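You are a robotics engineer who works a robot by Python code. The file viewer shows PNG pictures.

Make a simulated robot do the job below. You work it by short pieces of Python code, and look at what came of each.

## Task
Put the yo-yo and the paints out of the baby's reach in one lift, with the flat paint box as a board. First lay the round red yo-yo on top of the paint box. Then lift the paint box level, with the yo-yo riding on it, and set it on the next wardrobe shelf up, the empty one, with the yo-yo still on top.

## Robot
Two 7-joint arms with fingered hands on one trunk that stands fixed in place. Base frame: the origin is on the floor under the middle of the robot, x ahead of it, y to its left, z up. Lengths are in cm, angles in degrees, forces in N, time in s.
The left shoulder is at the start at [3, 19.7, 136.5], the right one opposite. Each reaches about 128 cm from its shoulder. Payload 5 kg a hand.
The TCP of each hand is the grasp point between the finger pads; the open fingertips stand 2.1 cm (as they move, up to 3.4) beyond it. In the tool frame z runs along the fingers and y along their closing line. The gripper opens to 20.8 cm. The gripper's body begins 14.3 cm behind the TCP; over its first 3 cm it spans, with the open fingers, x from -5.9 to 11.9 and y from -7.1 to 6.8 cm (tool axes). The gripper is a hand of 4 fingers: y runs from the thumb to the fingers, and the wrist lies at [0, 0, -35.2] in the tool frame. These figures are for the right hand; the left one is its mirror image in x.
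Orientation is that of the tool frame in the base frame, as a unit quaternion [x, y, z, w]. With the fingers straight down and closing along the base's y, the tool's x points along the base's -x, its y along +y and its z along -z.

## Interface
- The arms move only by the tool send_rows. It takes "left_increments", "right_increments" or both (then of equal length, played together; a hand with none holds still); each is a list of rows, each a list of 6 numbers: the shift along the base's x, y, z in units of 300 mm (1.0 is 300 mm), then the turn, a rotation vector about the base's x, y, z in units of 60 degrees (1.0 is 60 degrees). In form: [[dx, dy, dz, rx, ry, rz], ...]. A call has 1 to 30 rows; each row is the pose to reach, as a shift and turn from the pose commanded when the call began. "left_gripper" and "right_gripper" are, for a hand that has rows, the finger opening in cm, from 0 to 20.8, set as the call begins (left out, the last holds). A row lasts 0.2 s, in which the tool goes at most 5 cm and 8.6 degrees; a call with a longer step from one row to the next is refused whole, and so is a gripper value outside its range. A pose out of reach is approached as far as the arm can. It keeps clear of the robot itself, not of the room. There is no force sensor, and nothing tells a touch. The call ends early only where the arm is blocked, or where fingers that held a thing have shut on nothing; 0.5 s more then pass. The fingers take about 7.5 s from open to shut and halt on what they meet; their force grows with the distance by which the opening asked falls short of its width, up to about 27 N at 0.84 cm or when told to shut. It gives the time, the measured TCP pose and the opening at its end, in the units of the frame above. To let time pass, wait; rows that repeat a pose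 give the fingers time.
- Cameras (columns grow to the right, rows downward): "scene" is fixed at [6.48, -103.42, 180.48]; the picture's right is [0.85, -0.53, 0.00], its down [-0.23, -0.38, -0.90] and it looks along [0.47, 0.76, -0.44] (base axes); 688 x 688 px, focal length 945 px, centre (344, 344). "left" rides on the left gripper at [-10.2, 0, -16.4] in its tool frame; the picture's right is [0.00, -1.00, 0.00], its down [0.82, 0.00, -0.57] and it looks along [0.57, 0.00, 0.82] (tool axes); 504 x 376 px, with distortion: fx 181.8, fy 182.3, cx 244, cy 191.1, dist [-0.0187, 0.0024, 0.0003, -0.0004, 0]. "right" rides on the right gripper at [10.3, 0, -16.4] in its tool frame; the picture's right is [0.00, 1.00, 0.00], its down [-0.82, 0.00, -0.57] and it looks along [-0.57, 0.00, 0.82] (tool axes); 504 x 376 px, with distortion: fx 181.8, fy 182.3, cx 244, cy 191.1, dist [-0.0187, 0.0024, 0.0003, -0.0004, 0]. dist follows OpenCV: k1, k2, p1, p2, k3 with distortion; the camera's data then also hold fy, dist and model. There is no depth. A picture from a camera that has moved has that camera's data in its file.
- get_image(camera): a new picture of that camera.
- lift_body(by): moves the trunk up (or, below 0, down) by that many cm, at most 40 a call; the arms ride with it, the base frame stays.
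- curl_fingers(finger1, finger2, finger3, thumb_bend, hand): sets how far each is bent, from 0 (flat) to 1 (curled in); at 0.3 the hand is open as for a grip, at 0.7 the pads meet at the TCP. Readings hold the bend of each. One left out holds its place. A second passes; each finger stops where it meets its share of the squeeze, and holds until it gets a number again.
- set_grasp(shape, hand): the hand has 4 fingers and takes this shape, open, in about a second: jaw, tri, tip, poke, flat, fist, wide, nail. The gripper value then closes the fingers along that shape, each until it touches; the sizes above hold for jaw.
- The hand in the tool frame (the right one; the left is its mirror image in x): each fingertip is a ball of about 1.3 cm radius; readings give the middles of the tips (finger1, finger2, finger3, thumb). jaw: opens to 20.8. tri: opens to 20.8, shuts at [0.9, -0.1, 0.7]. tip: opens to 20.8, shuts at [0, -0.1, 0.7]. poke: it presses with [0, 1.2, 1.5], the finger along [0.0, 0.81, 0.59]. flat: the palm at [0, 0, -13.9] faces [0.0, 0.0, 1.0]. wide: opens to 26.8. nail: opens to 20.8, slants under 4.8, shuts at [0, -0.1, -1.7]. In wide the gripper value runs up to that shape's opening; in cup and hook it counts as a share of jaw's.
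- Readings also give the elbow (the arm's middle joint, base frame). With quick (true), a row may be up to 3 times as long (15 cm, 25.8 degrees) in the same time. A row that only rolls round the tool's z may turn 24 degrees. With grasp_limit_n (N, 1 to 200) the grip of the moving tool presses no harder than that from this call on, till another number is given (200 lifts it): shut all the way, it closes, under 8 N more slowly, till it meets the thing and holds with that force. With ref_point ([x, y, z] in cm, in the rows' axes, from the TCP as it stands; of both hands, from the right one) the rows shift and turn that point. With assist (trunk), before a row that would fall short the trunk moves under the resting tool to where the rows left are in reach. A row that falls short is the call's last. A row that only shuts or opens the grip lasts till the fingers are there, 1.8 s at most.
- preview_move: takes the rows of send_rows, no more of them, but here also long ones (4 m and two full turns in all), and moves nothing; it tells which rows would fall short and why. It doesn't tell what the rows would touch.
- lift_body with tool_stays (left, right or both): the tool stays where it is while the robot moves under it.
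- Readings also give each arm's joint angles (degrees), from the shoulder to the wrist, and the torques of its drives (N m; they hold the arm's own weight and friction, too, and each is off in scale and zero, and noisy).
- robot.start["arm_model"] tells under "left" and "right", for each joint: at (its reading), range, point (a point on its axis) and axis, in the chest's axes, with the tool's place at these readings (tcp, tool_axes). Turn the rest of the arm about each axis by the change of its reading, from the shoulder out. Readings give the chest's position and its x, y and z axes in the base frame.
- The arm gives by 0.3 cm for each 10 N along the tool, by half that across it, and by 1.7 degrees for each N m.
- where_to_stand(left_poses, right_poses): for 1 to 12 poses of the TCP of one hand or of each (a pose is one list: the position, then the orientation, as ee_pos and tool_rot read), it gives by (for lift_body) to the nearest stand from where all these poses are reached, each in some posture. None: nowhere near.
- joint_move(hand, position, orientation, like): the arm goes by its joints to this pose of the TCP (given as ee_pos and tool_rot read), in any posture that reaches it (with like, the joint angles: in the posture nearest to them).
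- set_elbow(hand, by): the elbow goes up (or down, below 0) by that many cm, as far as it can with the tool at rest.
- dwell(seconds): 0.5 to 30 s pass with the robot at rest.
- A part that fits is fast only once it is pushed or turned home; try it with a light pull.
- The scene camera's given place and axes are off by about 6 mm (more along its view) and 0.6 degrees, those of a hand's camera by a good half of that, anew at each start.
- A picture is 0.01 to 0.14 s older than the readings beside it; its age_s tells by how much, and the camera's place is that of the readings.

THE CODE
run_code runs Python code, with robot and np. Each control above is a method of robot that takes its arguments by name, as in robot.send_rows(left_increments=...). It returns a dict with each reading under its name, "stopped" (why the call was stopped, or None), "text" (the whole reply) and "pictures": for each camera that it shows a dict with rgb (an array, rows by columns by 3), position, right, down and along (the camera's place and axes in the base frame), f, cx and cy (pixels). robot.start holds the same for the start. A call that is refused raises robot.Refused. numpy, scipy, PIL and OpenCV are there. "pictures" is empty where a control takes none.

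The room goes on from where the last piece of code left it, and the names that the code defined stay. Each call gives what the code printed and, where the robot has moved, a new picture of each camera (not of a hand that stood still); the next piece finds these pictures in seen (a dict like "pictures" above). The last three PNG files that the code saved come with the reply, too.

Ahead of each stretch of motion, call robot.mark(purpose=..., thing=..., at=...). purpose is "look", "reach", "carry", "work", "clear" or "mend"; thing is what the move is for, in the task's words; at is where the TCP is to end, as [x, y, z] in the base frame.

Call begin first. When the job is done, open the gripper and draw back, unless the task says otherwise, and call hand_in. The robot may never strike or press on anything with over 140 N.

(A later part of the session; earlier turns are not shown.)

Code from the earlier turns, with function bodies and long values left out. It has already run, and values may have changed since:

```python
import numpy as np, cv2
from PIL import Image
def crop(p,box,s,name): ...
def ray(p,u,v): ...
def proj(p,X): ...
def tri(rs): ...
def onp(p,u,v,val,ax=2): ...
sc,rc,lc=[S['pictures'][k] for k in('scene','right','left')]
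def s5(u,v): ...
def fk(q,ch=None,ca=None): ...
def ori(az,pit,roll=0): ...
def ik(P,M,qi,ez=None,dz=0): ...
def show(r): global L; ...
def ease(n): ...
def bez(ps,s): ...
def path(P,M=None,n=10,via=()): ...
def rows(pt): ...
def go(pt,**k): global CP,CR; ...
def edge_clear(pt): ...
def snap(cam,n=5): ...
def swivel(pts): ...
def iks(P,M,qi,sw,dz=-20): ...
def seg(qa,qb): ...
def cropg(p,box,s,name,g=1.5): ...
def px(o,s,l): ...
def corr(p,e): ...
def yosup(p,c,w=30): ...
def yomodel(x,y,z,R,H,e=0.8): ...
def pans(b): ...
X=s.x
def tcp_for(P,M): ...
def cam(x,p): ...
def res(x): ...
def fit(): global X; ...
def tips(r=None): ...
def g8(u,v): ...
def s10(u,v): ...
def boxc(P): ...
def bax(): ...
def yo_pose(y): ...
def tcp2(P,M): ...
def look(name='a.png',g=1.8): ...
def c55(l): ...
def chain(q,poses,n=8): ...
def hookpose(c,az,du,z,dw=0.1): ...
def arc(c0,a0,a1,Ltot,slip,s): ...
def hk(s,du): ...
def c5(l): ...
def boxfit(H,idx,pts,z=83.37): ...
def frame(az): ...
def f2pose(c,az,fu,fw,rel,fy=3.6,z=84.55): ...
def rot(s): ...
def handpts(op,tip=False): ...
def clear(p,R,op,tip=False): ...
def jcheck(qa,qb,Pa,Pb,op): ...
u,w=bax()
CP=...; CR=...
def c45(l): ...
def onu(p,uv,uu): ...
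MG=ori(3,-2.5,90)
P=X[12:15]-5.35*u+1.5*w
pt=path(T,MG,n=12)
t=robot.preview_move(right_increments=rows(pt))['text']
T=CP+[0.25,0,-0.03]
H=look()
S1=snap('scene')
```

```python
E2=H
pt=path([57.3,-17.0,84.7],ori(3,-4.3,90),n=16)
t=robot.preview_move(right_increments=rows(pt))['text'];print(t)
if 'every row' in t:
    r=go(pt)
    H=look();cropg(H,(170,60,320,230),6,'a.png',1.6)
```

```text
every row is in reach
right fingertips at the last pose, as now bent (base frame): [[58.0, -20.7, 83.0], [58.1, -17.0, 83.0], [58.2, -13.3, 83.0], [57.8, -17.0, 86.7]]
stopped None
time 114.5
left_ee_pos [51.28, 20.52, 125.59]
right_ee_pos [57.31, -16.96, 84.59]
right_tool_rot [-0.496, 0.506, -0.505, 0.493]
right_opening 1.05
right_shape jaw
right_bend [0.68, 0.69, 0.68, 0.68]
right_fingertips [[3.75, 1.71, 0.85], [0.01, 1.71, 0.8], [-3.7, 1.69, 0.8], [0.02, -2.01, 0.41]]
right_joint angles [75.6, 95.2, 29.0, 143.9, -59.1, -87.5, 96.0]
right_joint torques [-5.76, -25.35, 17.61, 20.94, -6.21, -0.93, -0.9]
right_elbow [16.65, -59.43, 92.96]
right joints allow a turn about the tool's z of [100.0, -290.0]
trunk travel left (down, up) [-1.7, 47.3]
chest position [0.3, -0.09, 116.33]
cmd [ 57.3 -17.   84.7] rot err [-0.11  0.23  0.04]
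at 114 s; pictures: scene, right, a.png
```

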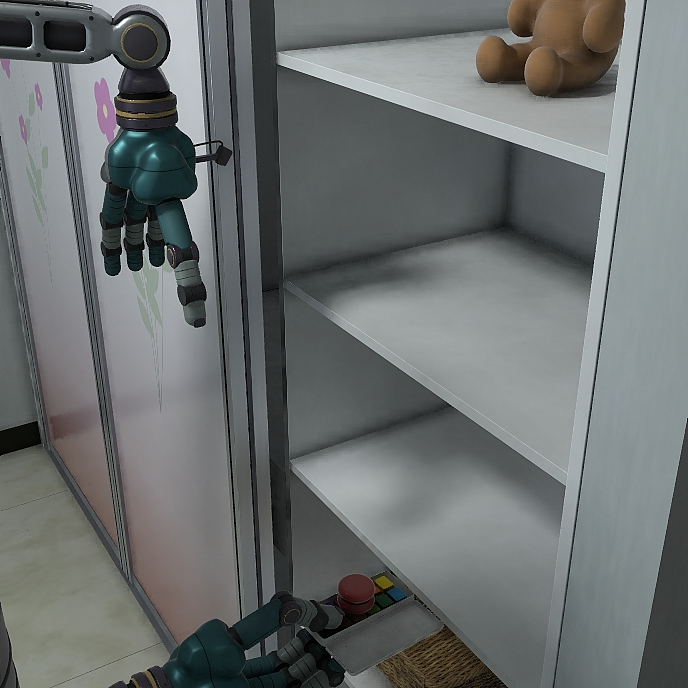

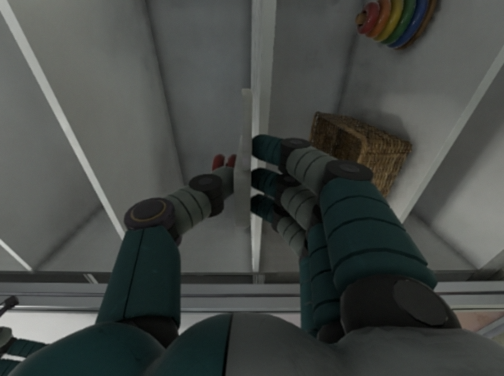

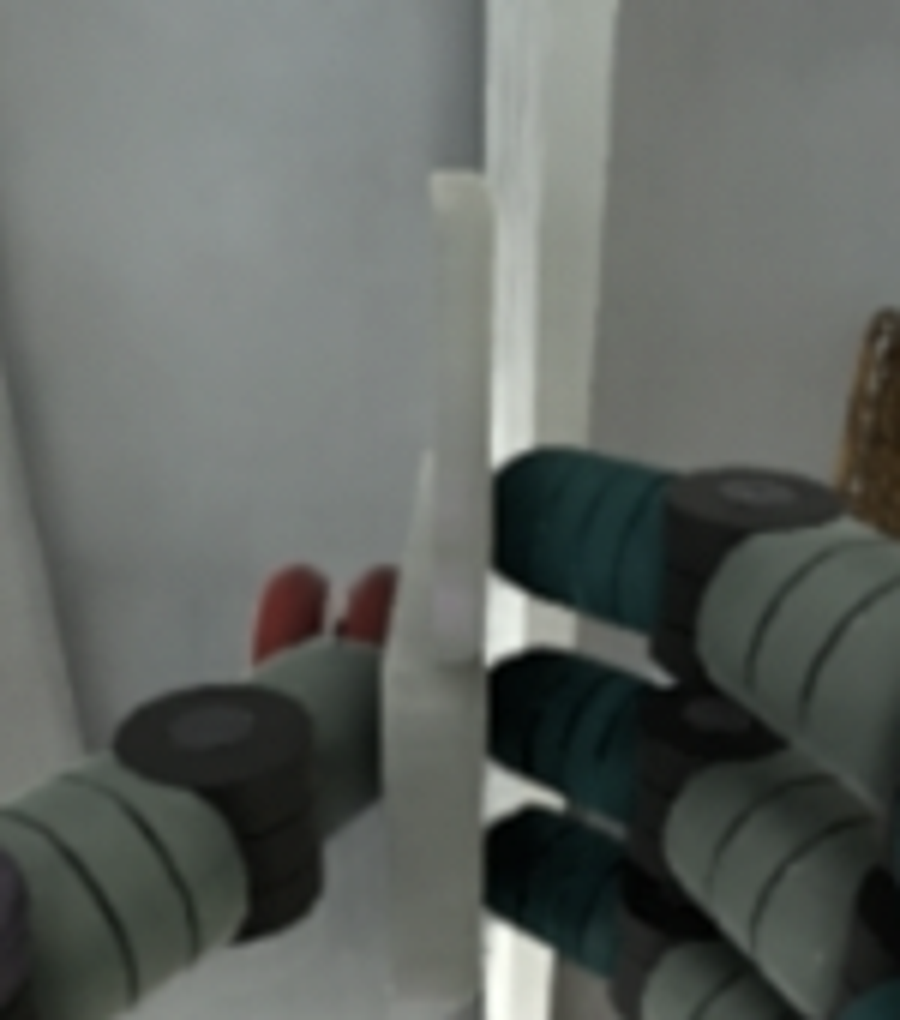

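```python
r=robot.lift_body(by=37);show(r);CP=CP+[0,0,37]
H=look();cropg(H,(170,60,320,230),6,'a.png',1.6)
```

```text
stopped None
time 119.4
left_ee_pos [51.3, 20.46, 162.45]
right_ee_pos [57.36, -16.94, 121.52]
right_tool_rot [-0.496, 0.506, -0.505, 0.493]
right_opening 1.04
right_shape jaw
right_bend [0.68, 0.69, 0.69, 0.68]
right_fingertips [[3.75, 1.71, 0.85], [0.01, 1.71, 0.8], [-3.7, 1.69, 0.8], [0.02, -2.01, 0.41]]
right_joint angles [75.3, 95.1, 28.9, 144.0, -59.0, -87.9, 96.1]
right_joint torques [-5.11, -26.1, 18.13, 20.86, -6.14, -0.7, -0.83]
right_elbow [17.12, -59.4, 130.41]
trunk travel left (down, up) [-38.7, 10.3]
chest position [0.46, 0.05, 153.2]
at 119 s; pictures: scene, right, left, a.png
```

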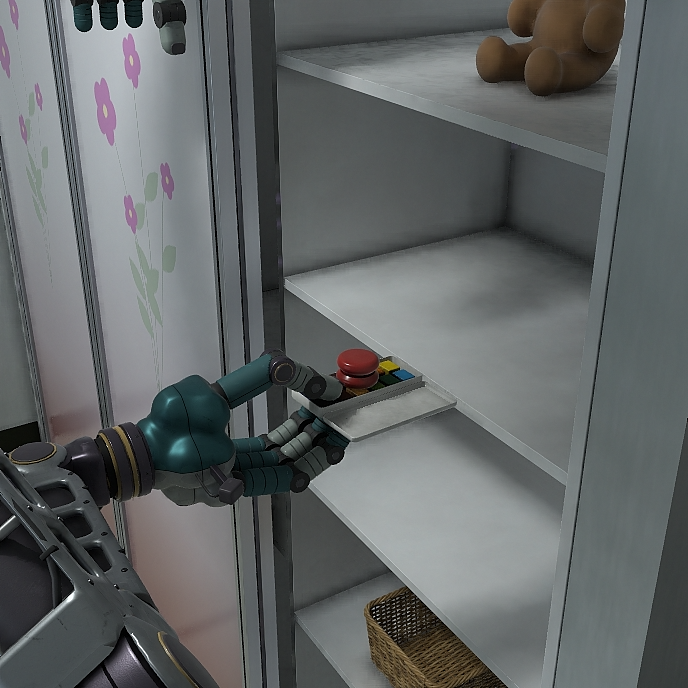

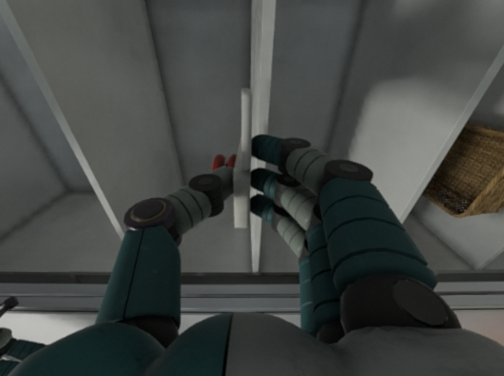

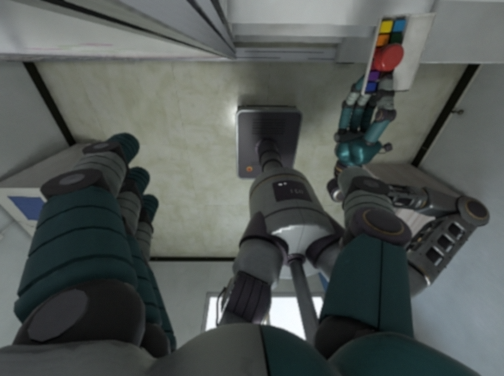

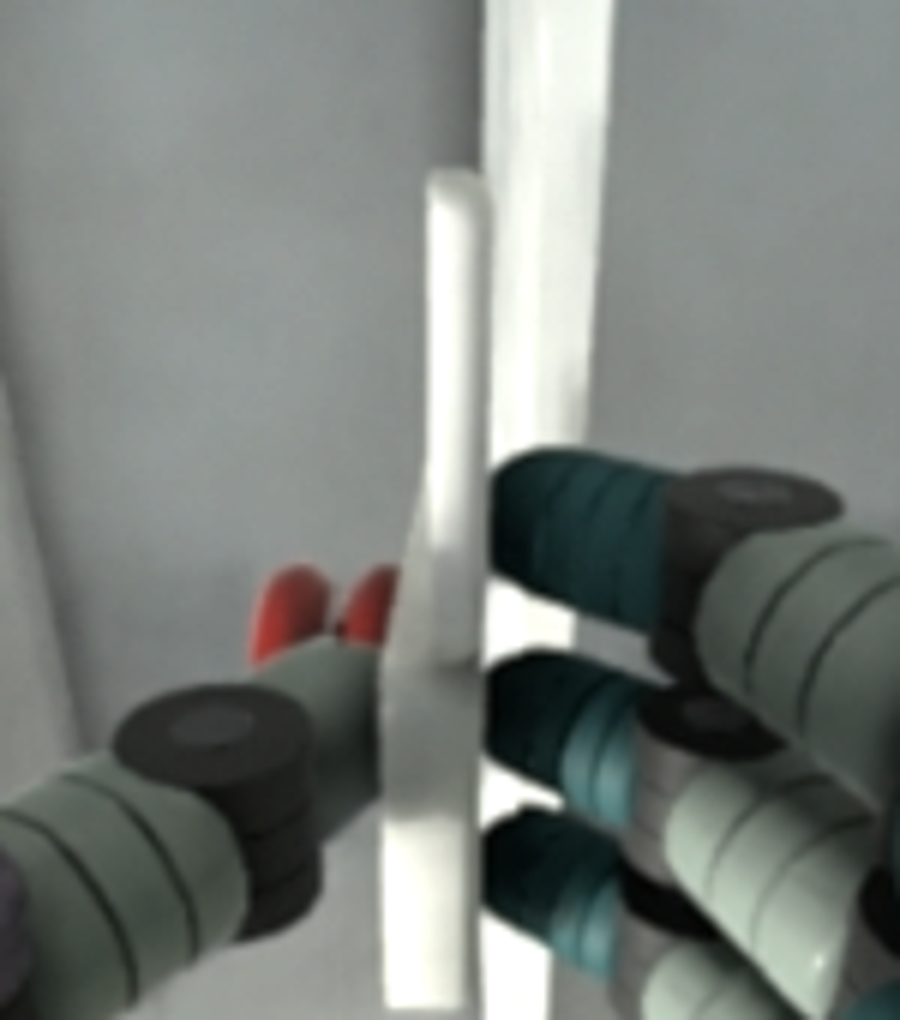

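```python
T=np.array([72.35,-16.6,119.8])
robot.mark(purpose='carry',thing='paint box with the yo-yo on it',at=[float(v) for v in T])
pt=path(T,ori(3,-4.7,90),n=22,via=[[68,-16.8,121.8],[72.3,-16.6,121.9],[72.3,-16.6,121.2]])
t=robot.preview_move(right_increments=rows(pt))['text'];print(t)
if 'every row' in t:
    r=go(pt)
    H=look();cropg(H,(170,60,320,230),6,'a.png',1.3)
    cropg(snap('scene'),(340,300,560,470),5,'b.png',1.5)
```

```text
every row is in reach
right fingertips at the last pose, as now bent (base frame): [[73.0, -20.3, 118.0], [73.1, -16.6, 118.0], [73.2, -12.9, 118.0], [72.8, -16.6, 121.7]]
stopped None
time 124.7
left_ee_pos [51.25, 20.52, 162.5]
right_ee_pos [72.41, -16.69, 119.74]
right_tool_rot [-0.493, 0.509, -0.507, 0.491]
right_opening 1.04
right_shape jaw
right_bend [0.69, 0.69, 0.68, 0.68]
right_fingertips [[3.75, 1.71, 0.85], [-0.01, 1.63, 0.79], [-3.7, 1.69, 0.8], [0.02, -2.01, 0.41]]
right_joint angles [66.8, 96.0, 43.0, 128.9, -45.5, -79.1, 100.7]
right_joint torques [-9.42, -29.99, 22.56, 16.66, -5.71, -1.24, -0.85]
right_elbow [24.44, -56.69, 131.13]
right joints allow a turn about the tool's z of [90.0, -360.0]
trunk travel left (down, up) [-38.7, 10.3]
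chest position [0.44, -0.02, 153.14]
cmd [ 72.35 -16.6  119.8 ] rot err [ 0.    0.23 -0.13]
at 125 s; pictures: scene, right, a.png, b.png
```

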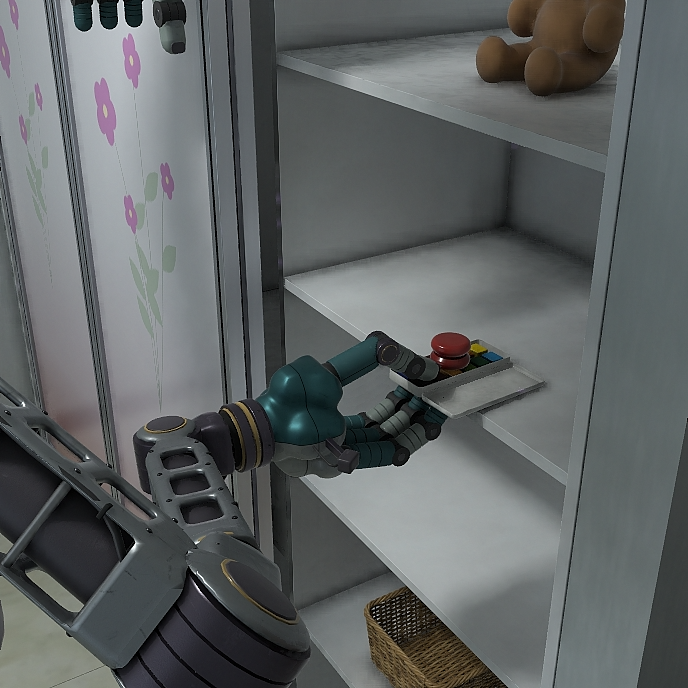

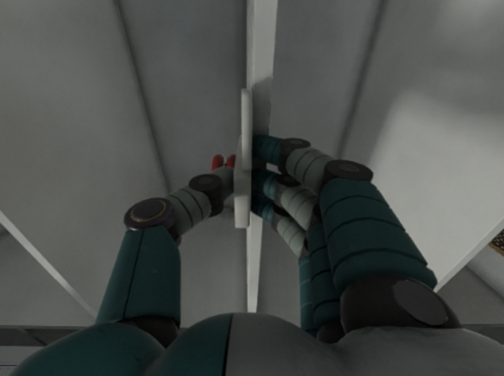

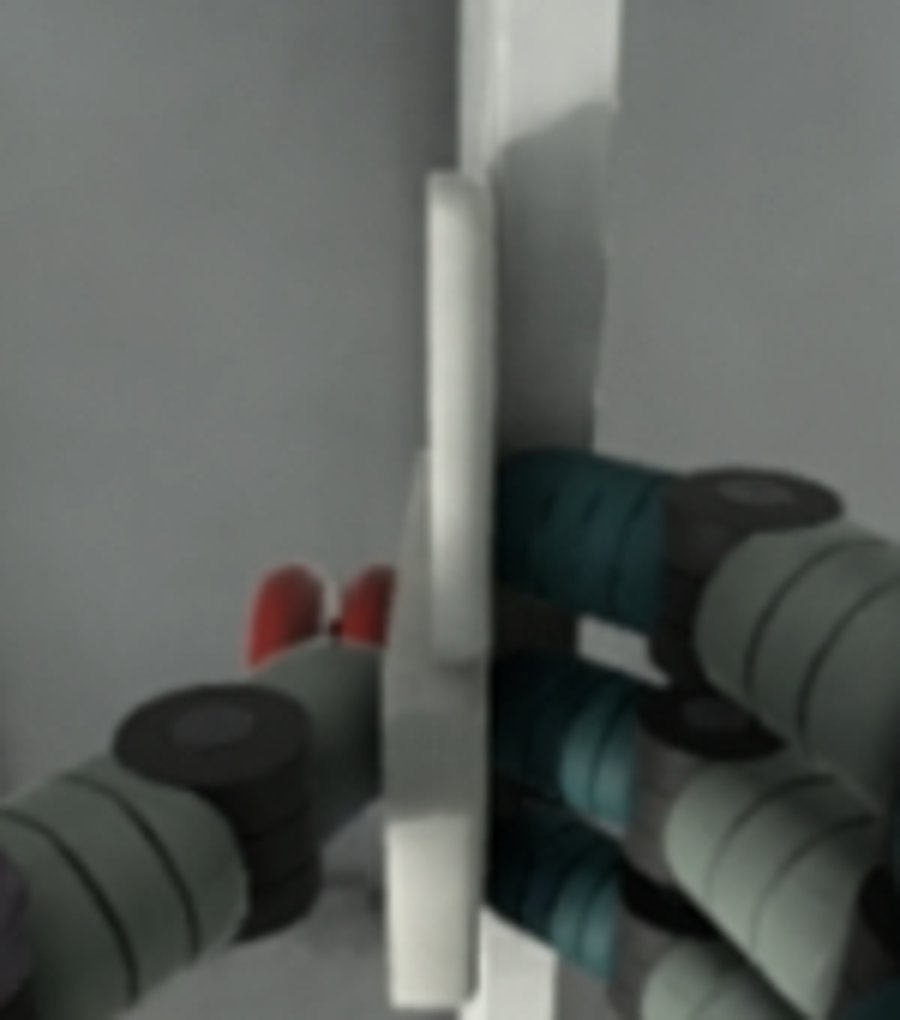

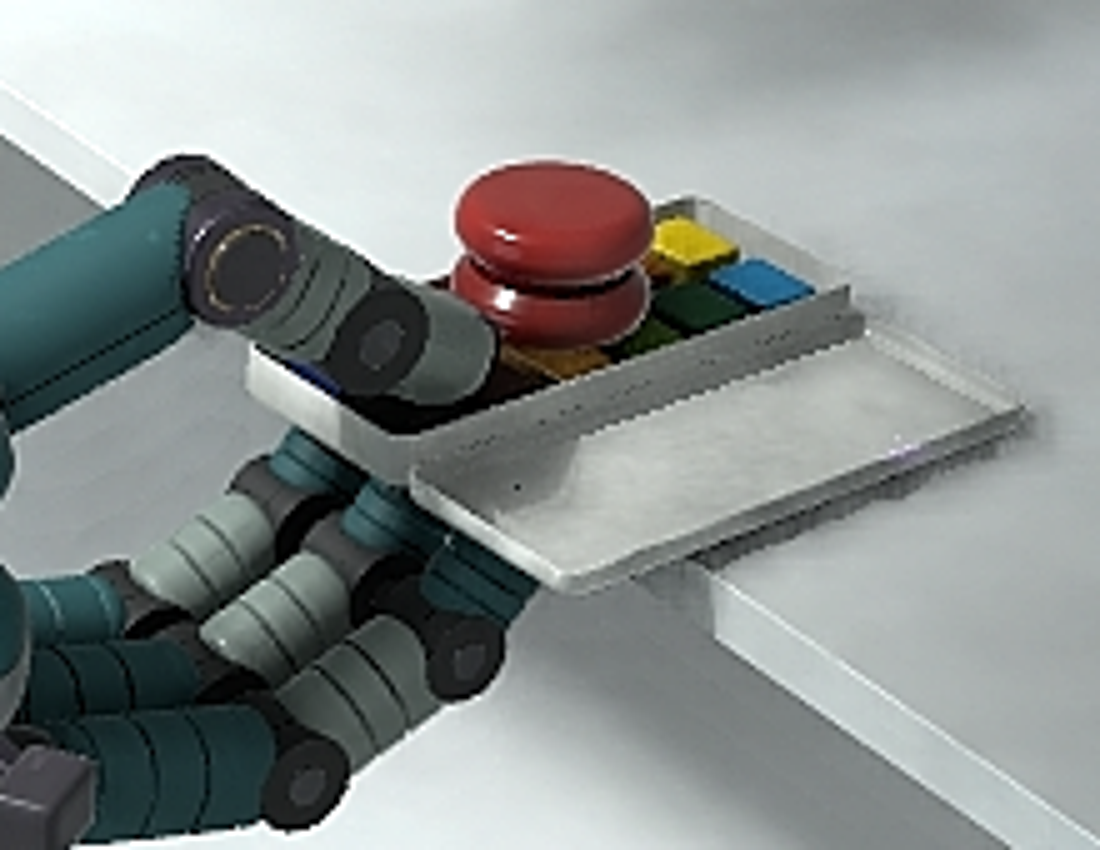

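```python
robot.mark(purpose='clear',thing='paint box',at=[67.5,-17.5,117.5])
r=go([(CP,CR)],right_gripper=3.6)
T=np.array([67.4,-17.5,117.55])
robot.mark(purpose='reach',thing='paint box',at=[float(v) for v in T])
pt=path(T,ori(5,-2,90),n=11,via=[[68.5,-17.2,119.9],[67.0,-17.5,119.8]])
r=go(pt);print(tips())
H=look();cropg(H,(170,60,320,230),6,'a.png',1.3)
cropg(snap('scene'),(340,300,560,470),5,'b.png',1.5)
```

```text
stopped None
time 126.1
left_ee_pos [51.24, 20.52, 162.5]
right_ee_pos [72.26, -16.62, 119.87]
right_tool_rot [-0.491, 0.51, -0.507, 0.492]
right_opening 3.52
right_shape jaw
right_bend [0.63, 0.63, 0.63, 0.63]
right_fingertips [[3.67, 3.11, 0.87], [0.02, 2.99, 0.82], [-3.7, 3.17, 0.95], [0.01, -3.32, 0.66]]
right_joint angles [66.9, 96.1, 42.9, 128.9, -45.7, -79.1, 100.8]
right_joint torques [-9.03, -29.1, 21.97, 15.54, -5.24, -1.2, -0.9]
right_elbow [24.12, -56.47, 130.98]
right joints allow a turn about the tool's z of [90.0, -360.0]
trunk travel left (down, up) [-38.7, 10.3]
chest position [0.42, -0.02, 153.14]
cmd [ 72.35 -16.6  119.8 ] rot err [ 0.23  0.11 -0.25]
stopped None
time 128.7
left_ee_pos [51.26, 20.5, 162.5]
right_ee_pos [67.25, -17.43, 117.53]
right_tool_rot [-0.512, 0.487, -0.487, 0.513]
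right_opening 3.5
right_shape jaw
right_bend [0.63, 0.63, 0.63, 0.63]
right_fingertips [[3.67, 3.11, 0.87], [0.02, 2.99, 0.82], [-3.7, 3.17, 0.95], [0.01, -3.32, 0.66]]
right_joint angles [71.7, 92.8, 35.9, 131.2, -53.8, -75.5, 106.2]
right_joint torques [-7.34, -29.55, 20.37, 17.84, -4.92, -1.57, -0.89]
right_elbow [20.46, -59.27, 132.77]
right joints allow a turn about the tool's z of [90.0, -320.0]
trunk travel left (down, up) [-38.7, 10.3]
chest position [0.48, -0.01, 153.29]
cmd [ 67.4  -17.5  117.55] rot err [ 0.06 -0.06 -0.08]
[[ 68.31 -21.05 114.42]
 [ 68.07 -17.41 114.54]
 [ 68.01 -13.68 114.36]
 [ 67.91 -17.41 120.85]]
at 129 s; pictures: scene, right, a.png, b.png
```

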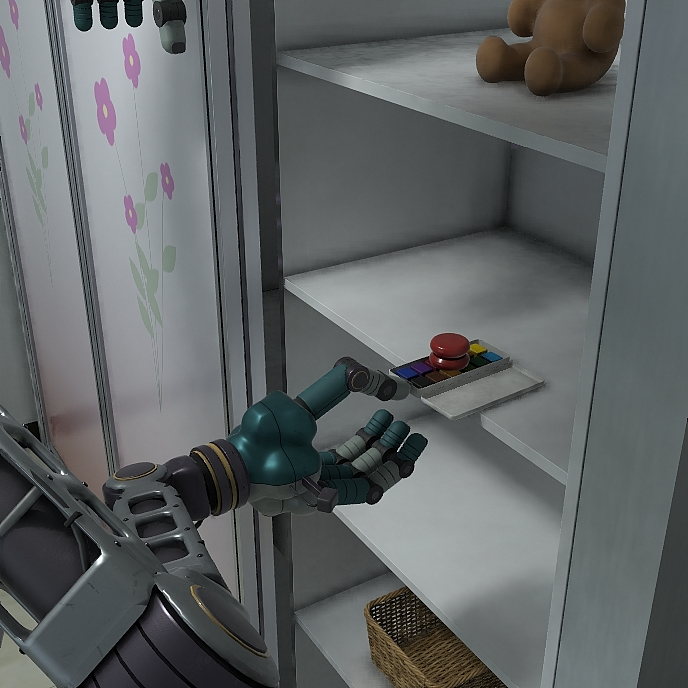

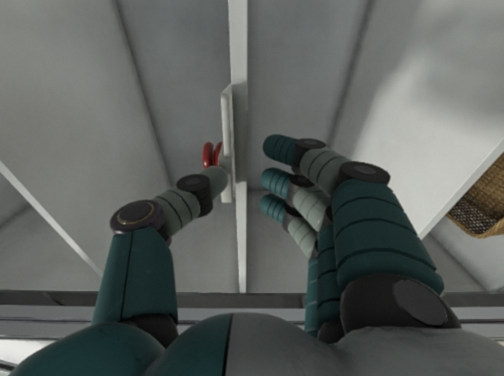

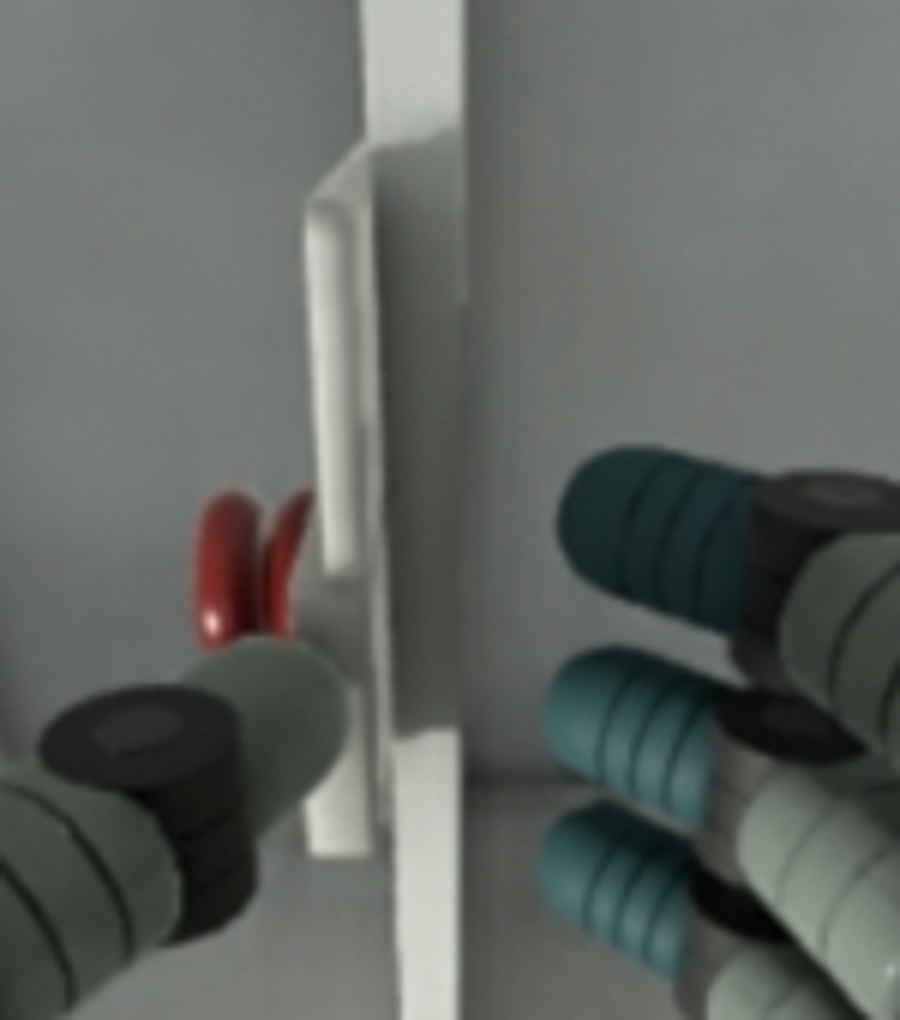

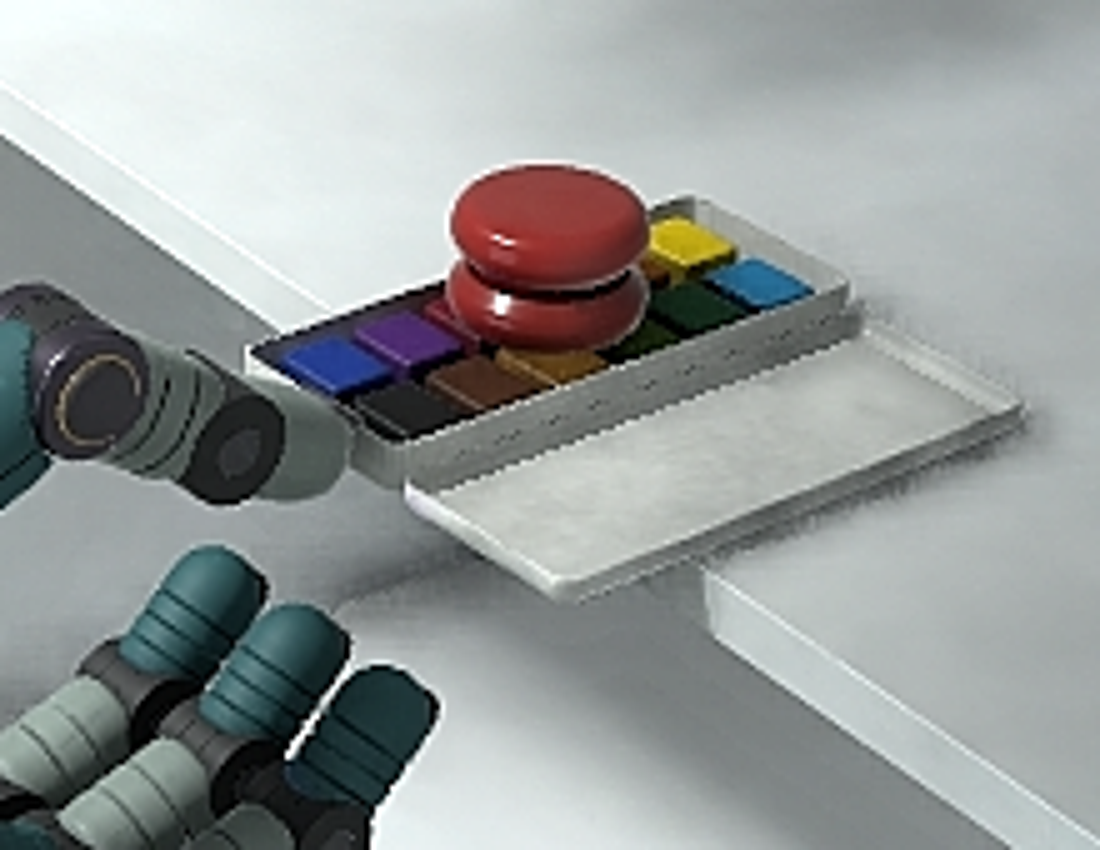

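```python
T=CP+11*np.array([np.cos(np.radians(7)),np.sin(np.radians(7)),0])+[0,0,0.05]
robot.mark(purpose='work',thing='paint box with the yo-yo on it',at=[float(v) for v in T])
r=go(path(T,None,n=18))
H=look();cropg(H,(170,60,320,230),6,'a.png',1.3)
cropg(snap('scene'),(380,270,600,440),5,'b.png',1.5)
```

```text
stopped None
time 132.6
left_ee_pos [51.24, 20.52, 162.51]
right_ee_pos [78.4, -16.09, 117.45]
right_tool_rot [-0.513, 0.487, -0.486, 0.513]
right_opening 3.53
right_shape jaw
right_bend [0.63, 0.63, 0.63, 0.63]
right_fingertips [[3.67, 3.11, 0.87], [0.02, 2.99, 0.82], [-3.7, 3.17, 0.95], [0.01, -3.32, 0.66]]
right_joint angles [63.7, 93.8, 44.0, 120.3, -45.4, -69.9, 108.2]
right_joint torques [-9.96, -33.41, 24.05, 13.58, -4.77, -1.82, -0.83]
right_elbow [26.83, -56.2, 133.64]
right joints allow a turn about the tool's z of [90.0, -360.0]
trunk travel left (down, up) [-38.7, 10.3]
chest position [0.31, -0.1, 153.2]
cmd [ 78.32 -16.16 117.6 ] rot err [0.06 0.06 0.04]
at 133 s; pictures: scene, right, a.png, b.png
```

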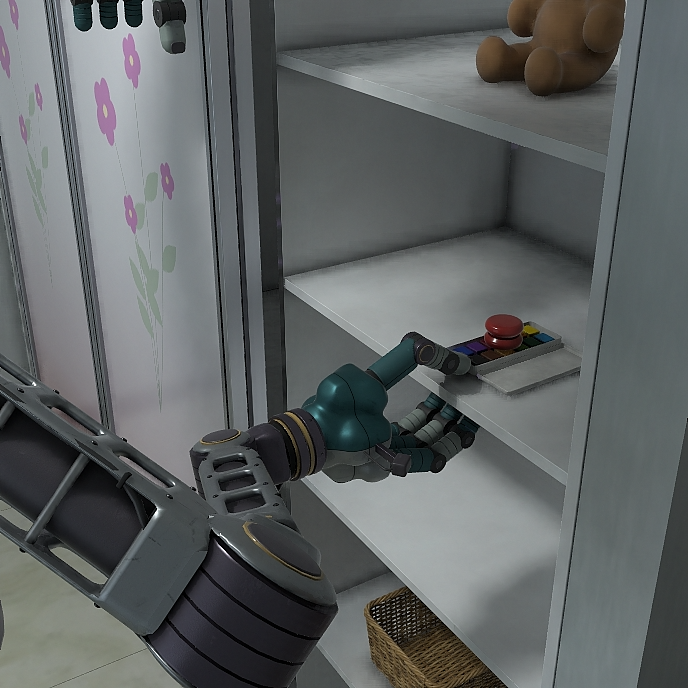

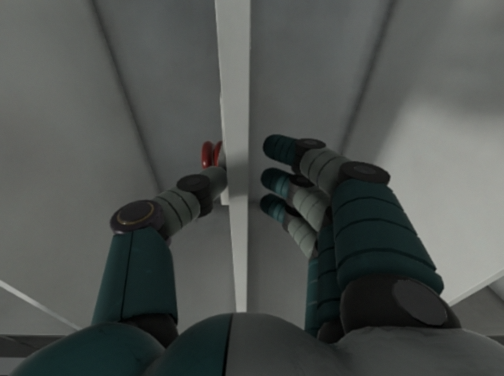

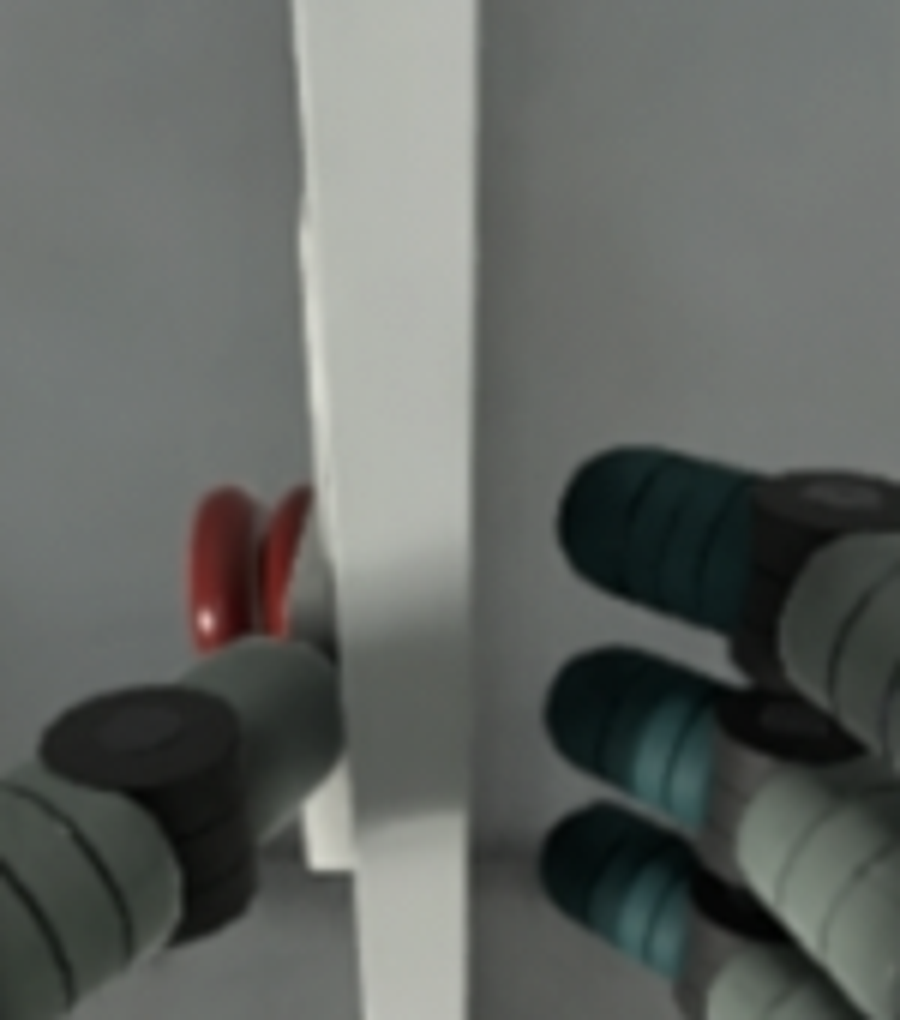

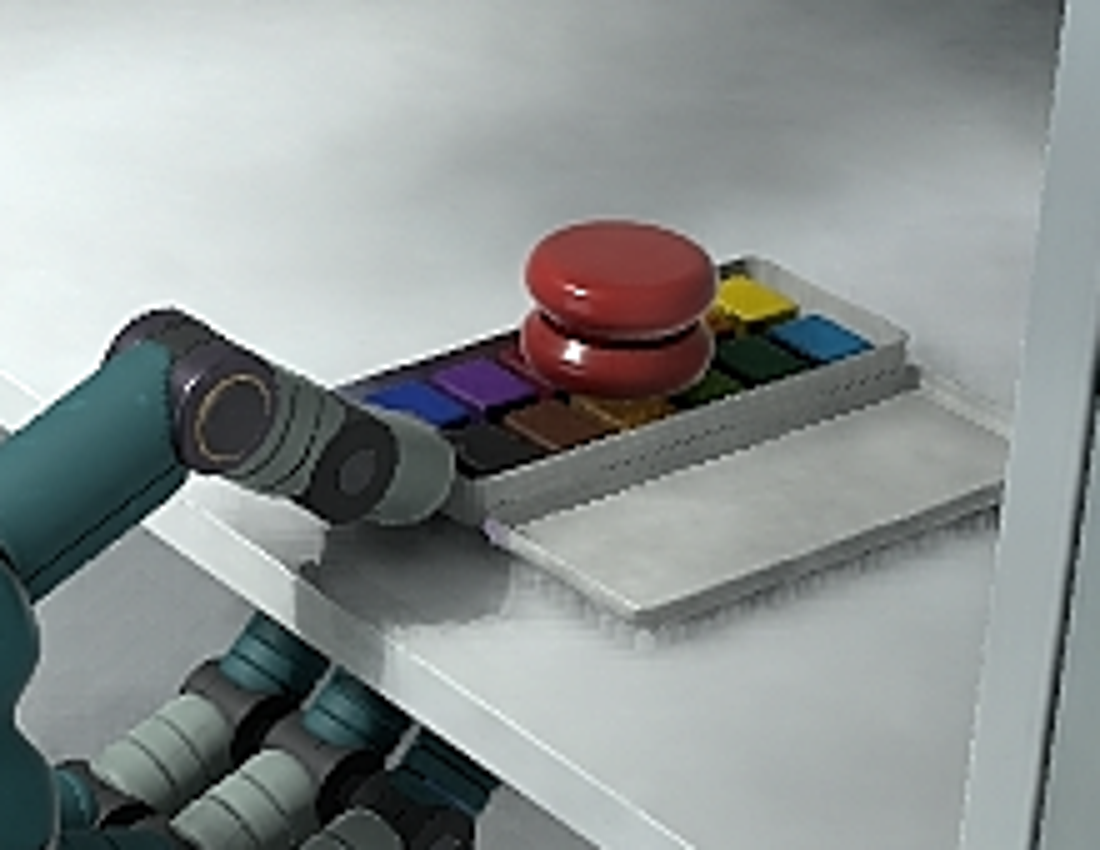

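```python
T=np.array([59.5,-18.5,119.0])
robot.mark(purpose='clear',thing='paint box',at=[float(v) for v in T])
pt=path(T,None,n=16)
t=robot.preview_move(right_increments=rows(pt))['text'];print(t)
if 'every row' in t:
    r=go(pt,right_gripper=14)
    F=snap('scene');cropg(F,(380,270,600,440),5,'b.png',1.5)
    a=np.hstack([sc['rgb'],F['rgb']]);Image.fromarray(a).save('a.png')
```

```text
every row is in reach
right fingertips at the last pose, as now bent (base frame): [[60.5, -22.1, 115.8], [60.3, -18.5, 115.9], [60.2, -14.8, 115.8], [60.1, -18.5, 122.2]]
stopped None
time 136.2
left_ee_pos [51.24, 20.49, 162.5]
right_ee_pos [59.35, -18.45, 118.89]
right_tool_rot [0.514, -0.487, 0.485, -0.513]
right_opening 13.51
right_shape jaw
right_bend [0.43, 0.43, 0.43, 0.45]
right_fingertips [[3.75, 8.23, 0.86], [0.05, 8.28, 0.87], [-3.68, 8.17, 0.96], [0.08, -8.58, 0.6]]
right_joint angles [77.7, 91.2, 29.4, 139.3, -60.4, -78.5, 104.0]
right_joint torques [-4.47, -27.78, 17.46, 18.85, -5.13, -1.25, -0.85]
right_elbow [15.33, -61.36, 133.18]
right joints allow a turn about the tool's z of [90.0, -300.0]
trunk travel left (down, up) [-38.7, 10.3]
chest position [0.38, -0.13, 153.29]
cmd [ 59.5 -18.5 119. ] rot err [0.05 0.17 0.15]
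at 136 s; pictures: scene, right, b.png, a.png
```

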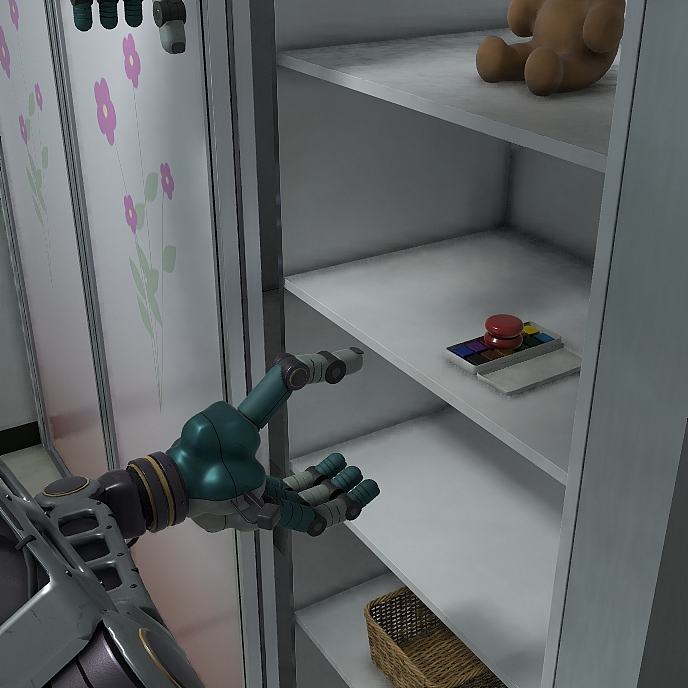

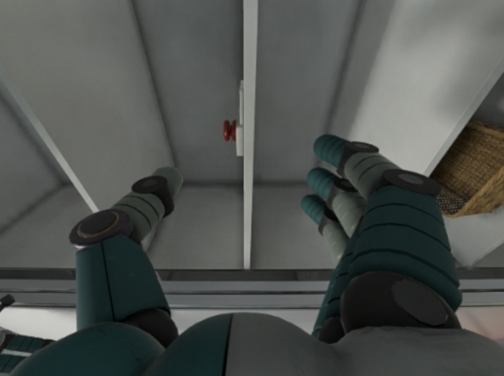

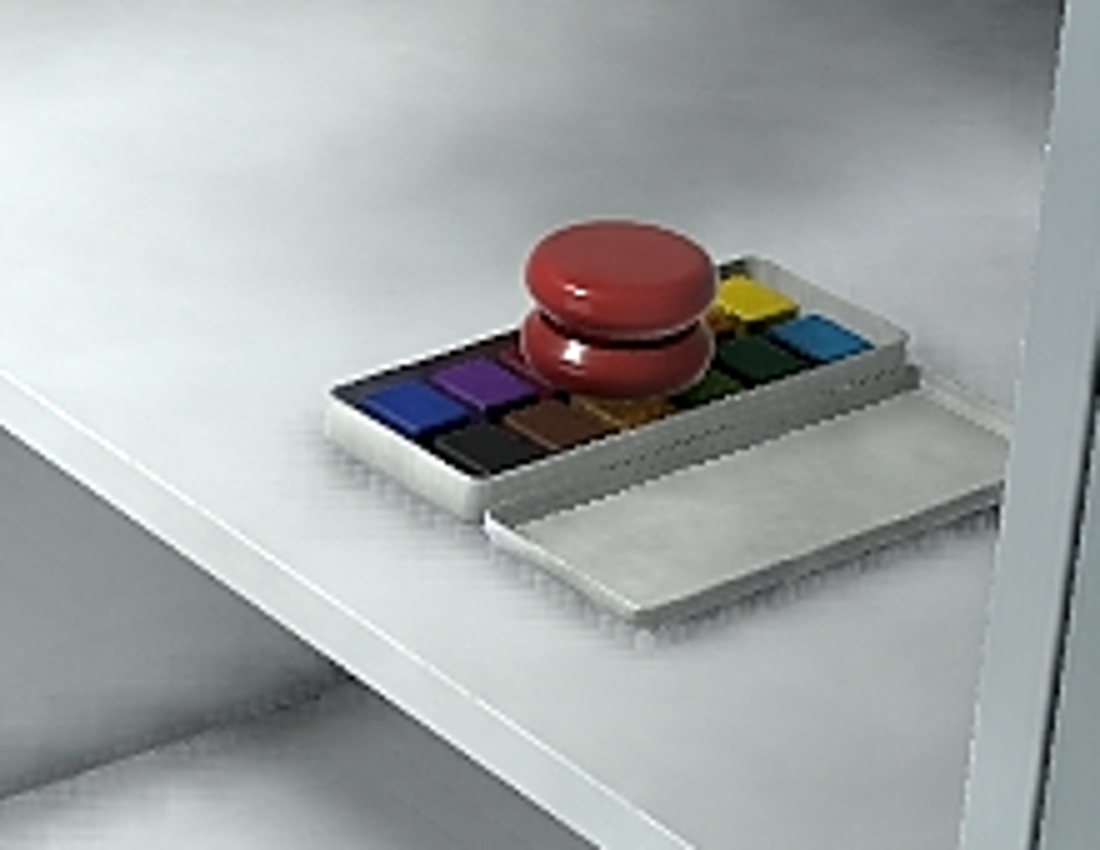

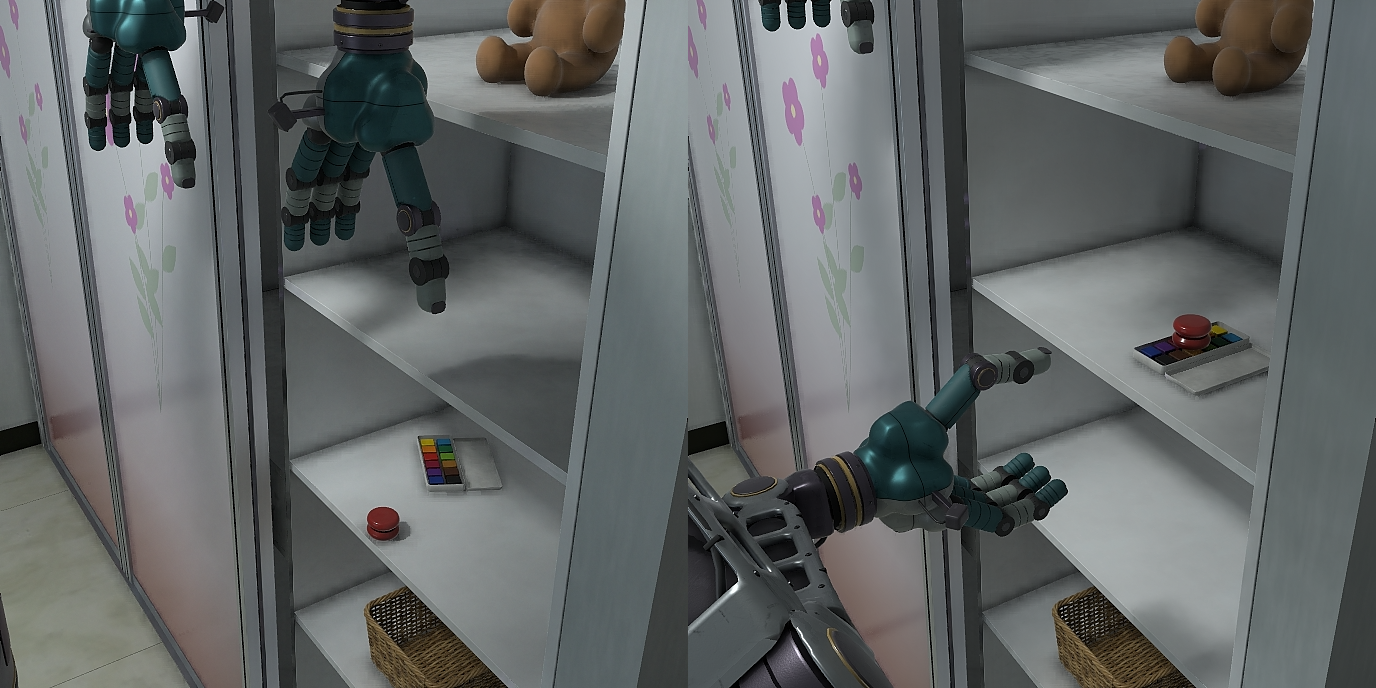

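Request:
hand_in()

```text
Handed in.
```

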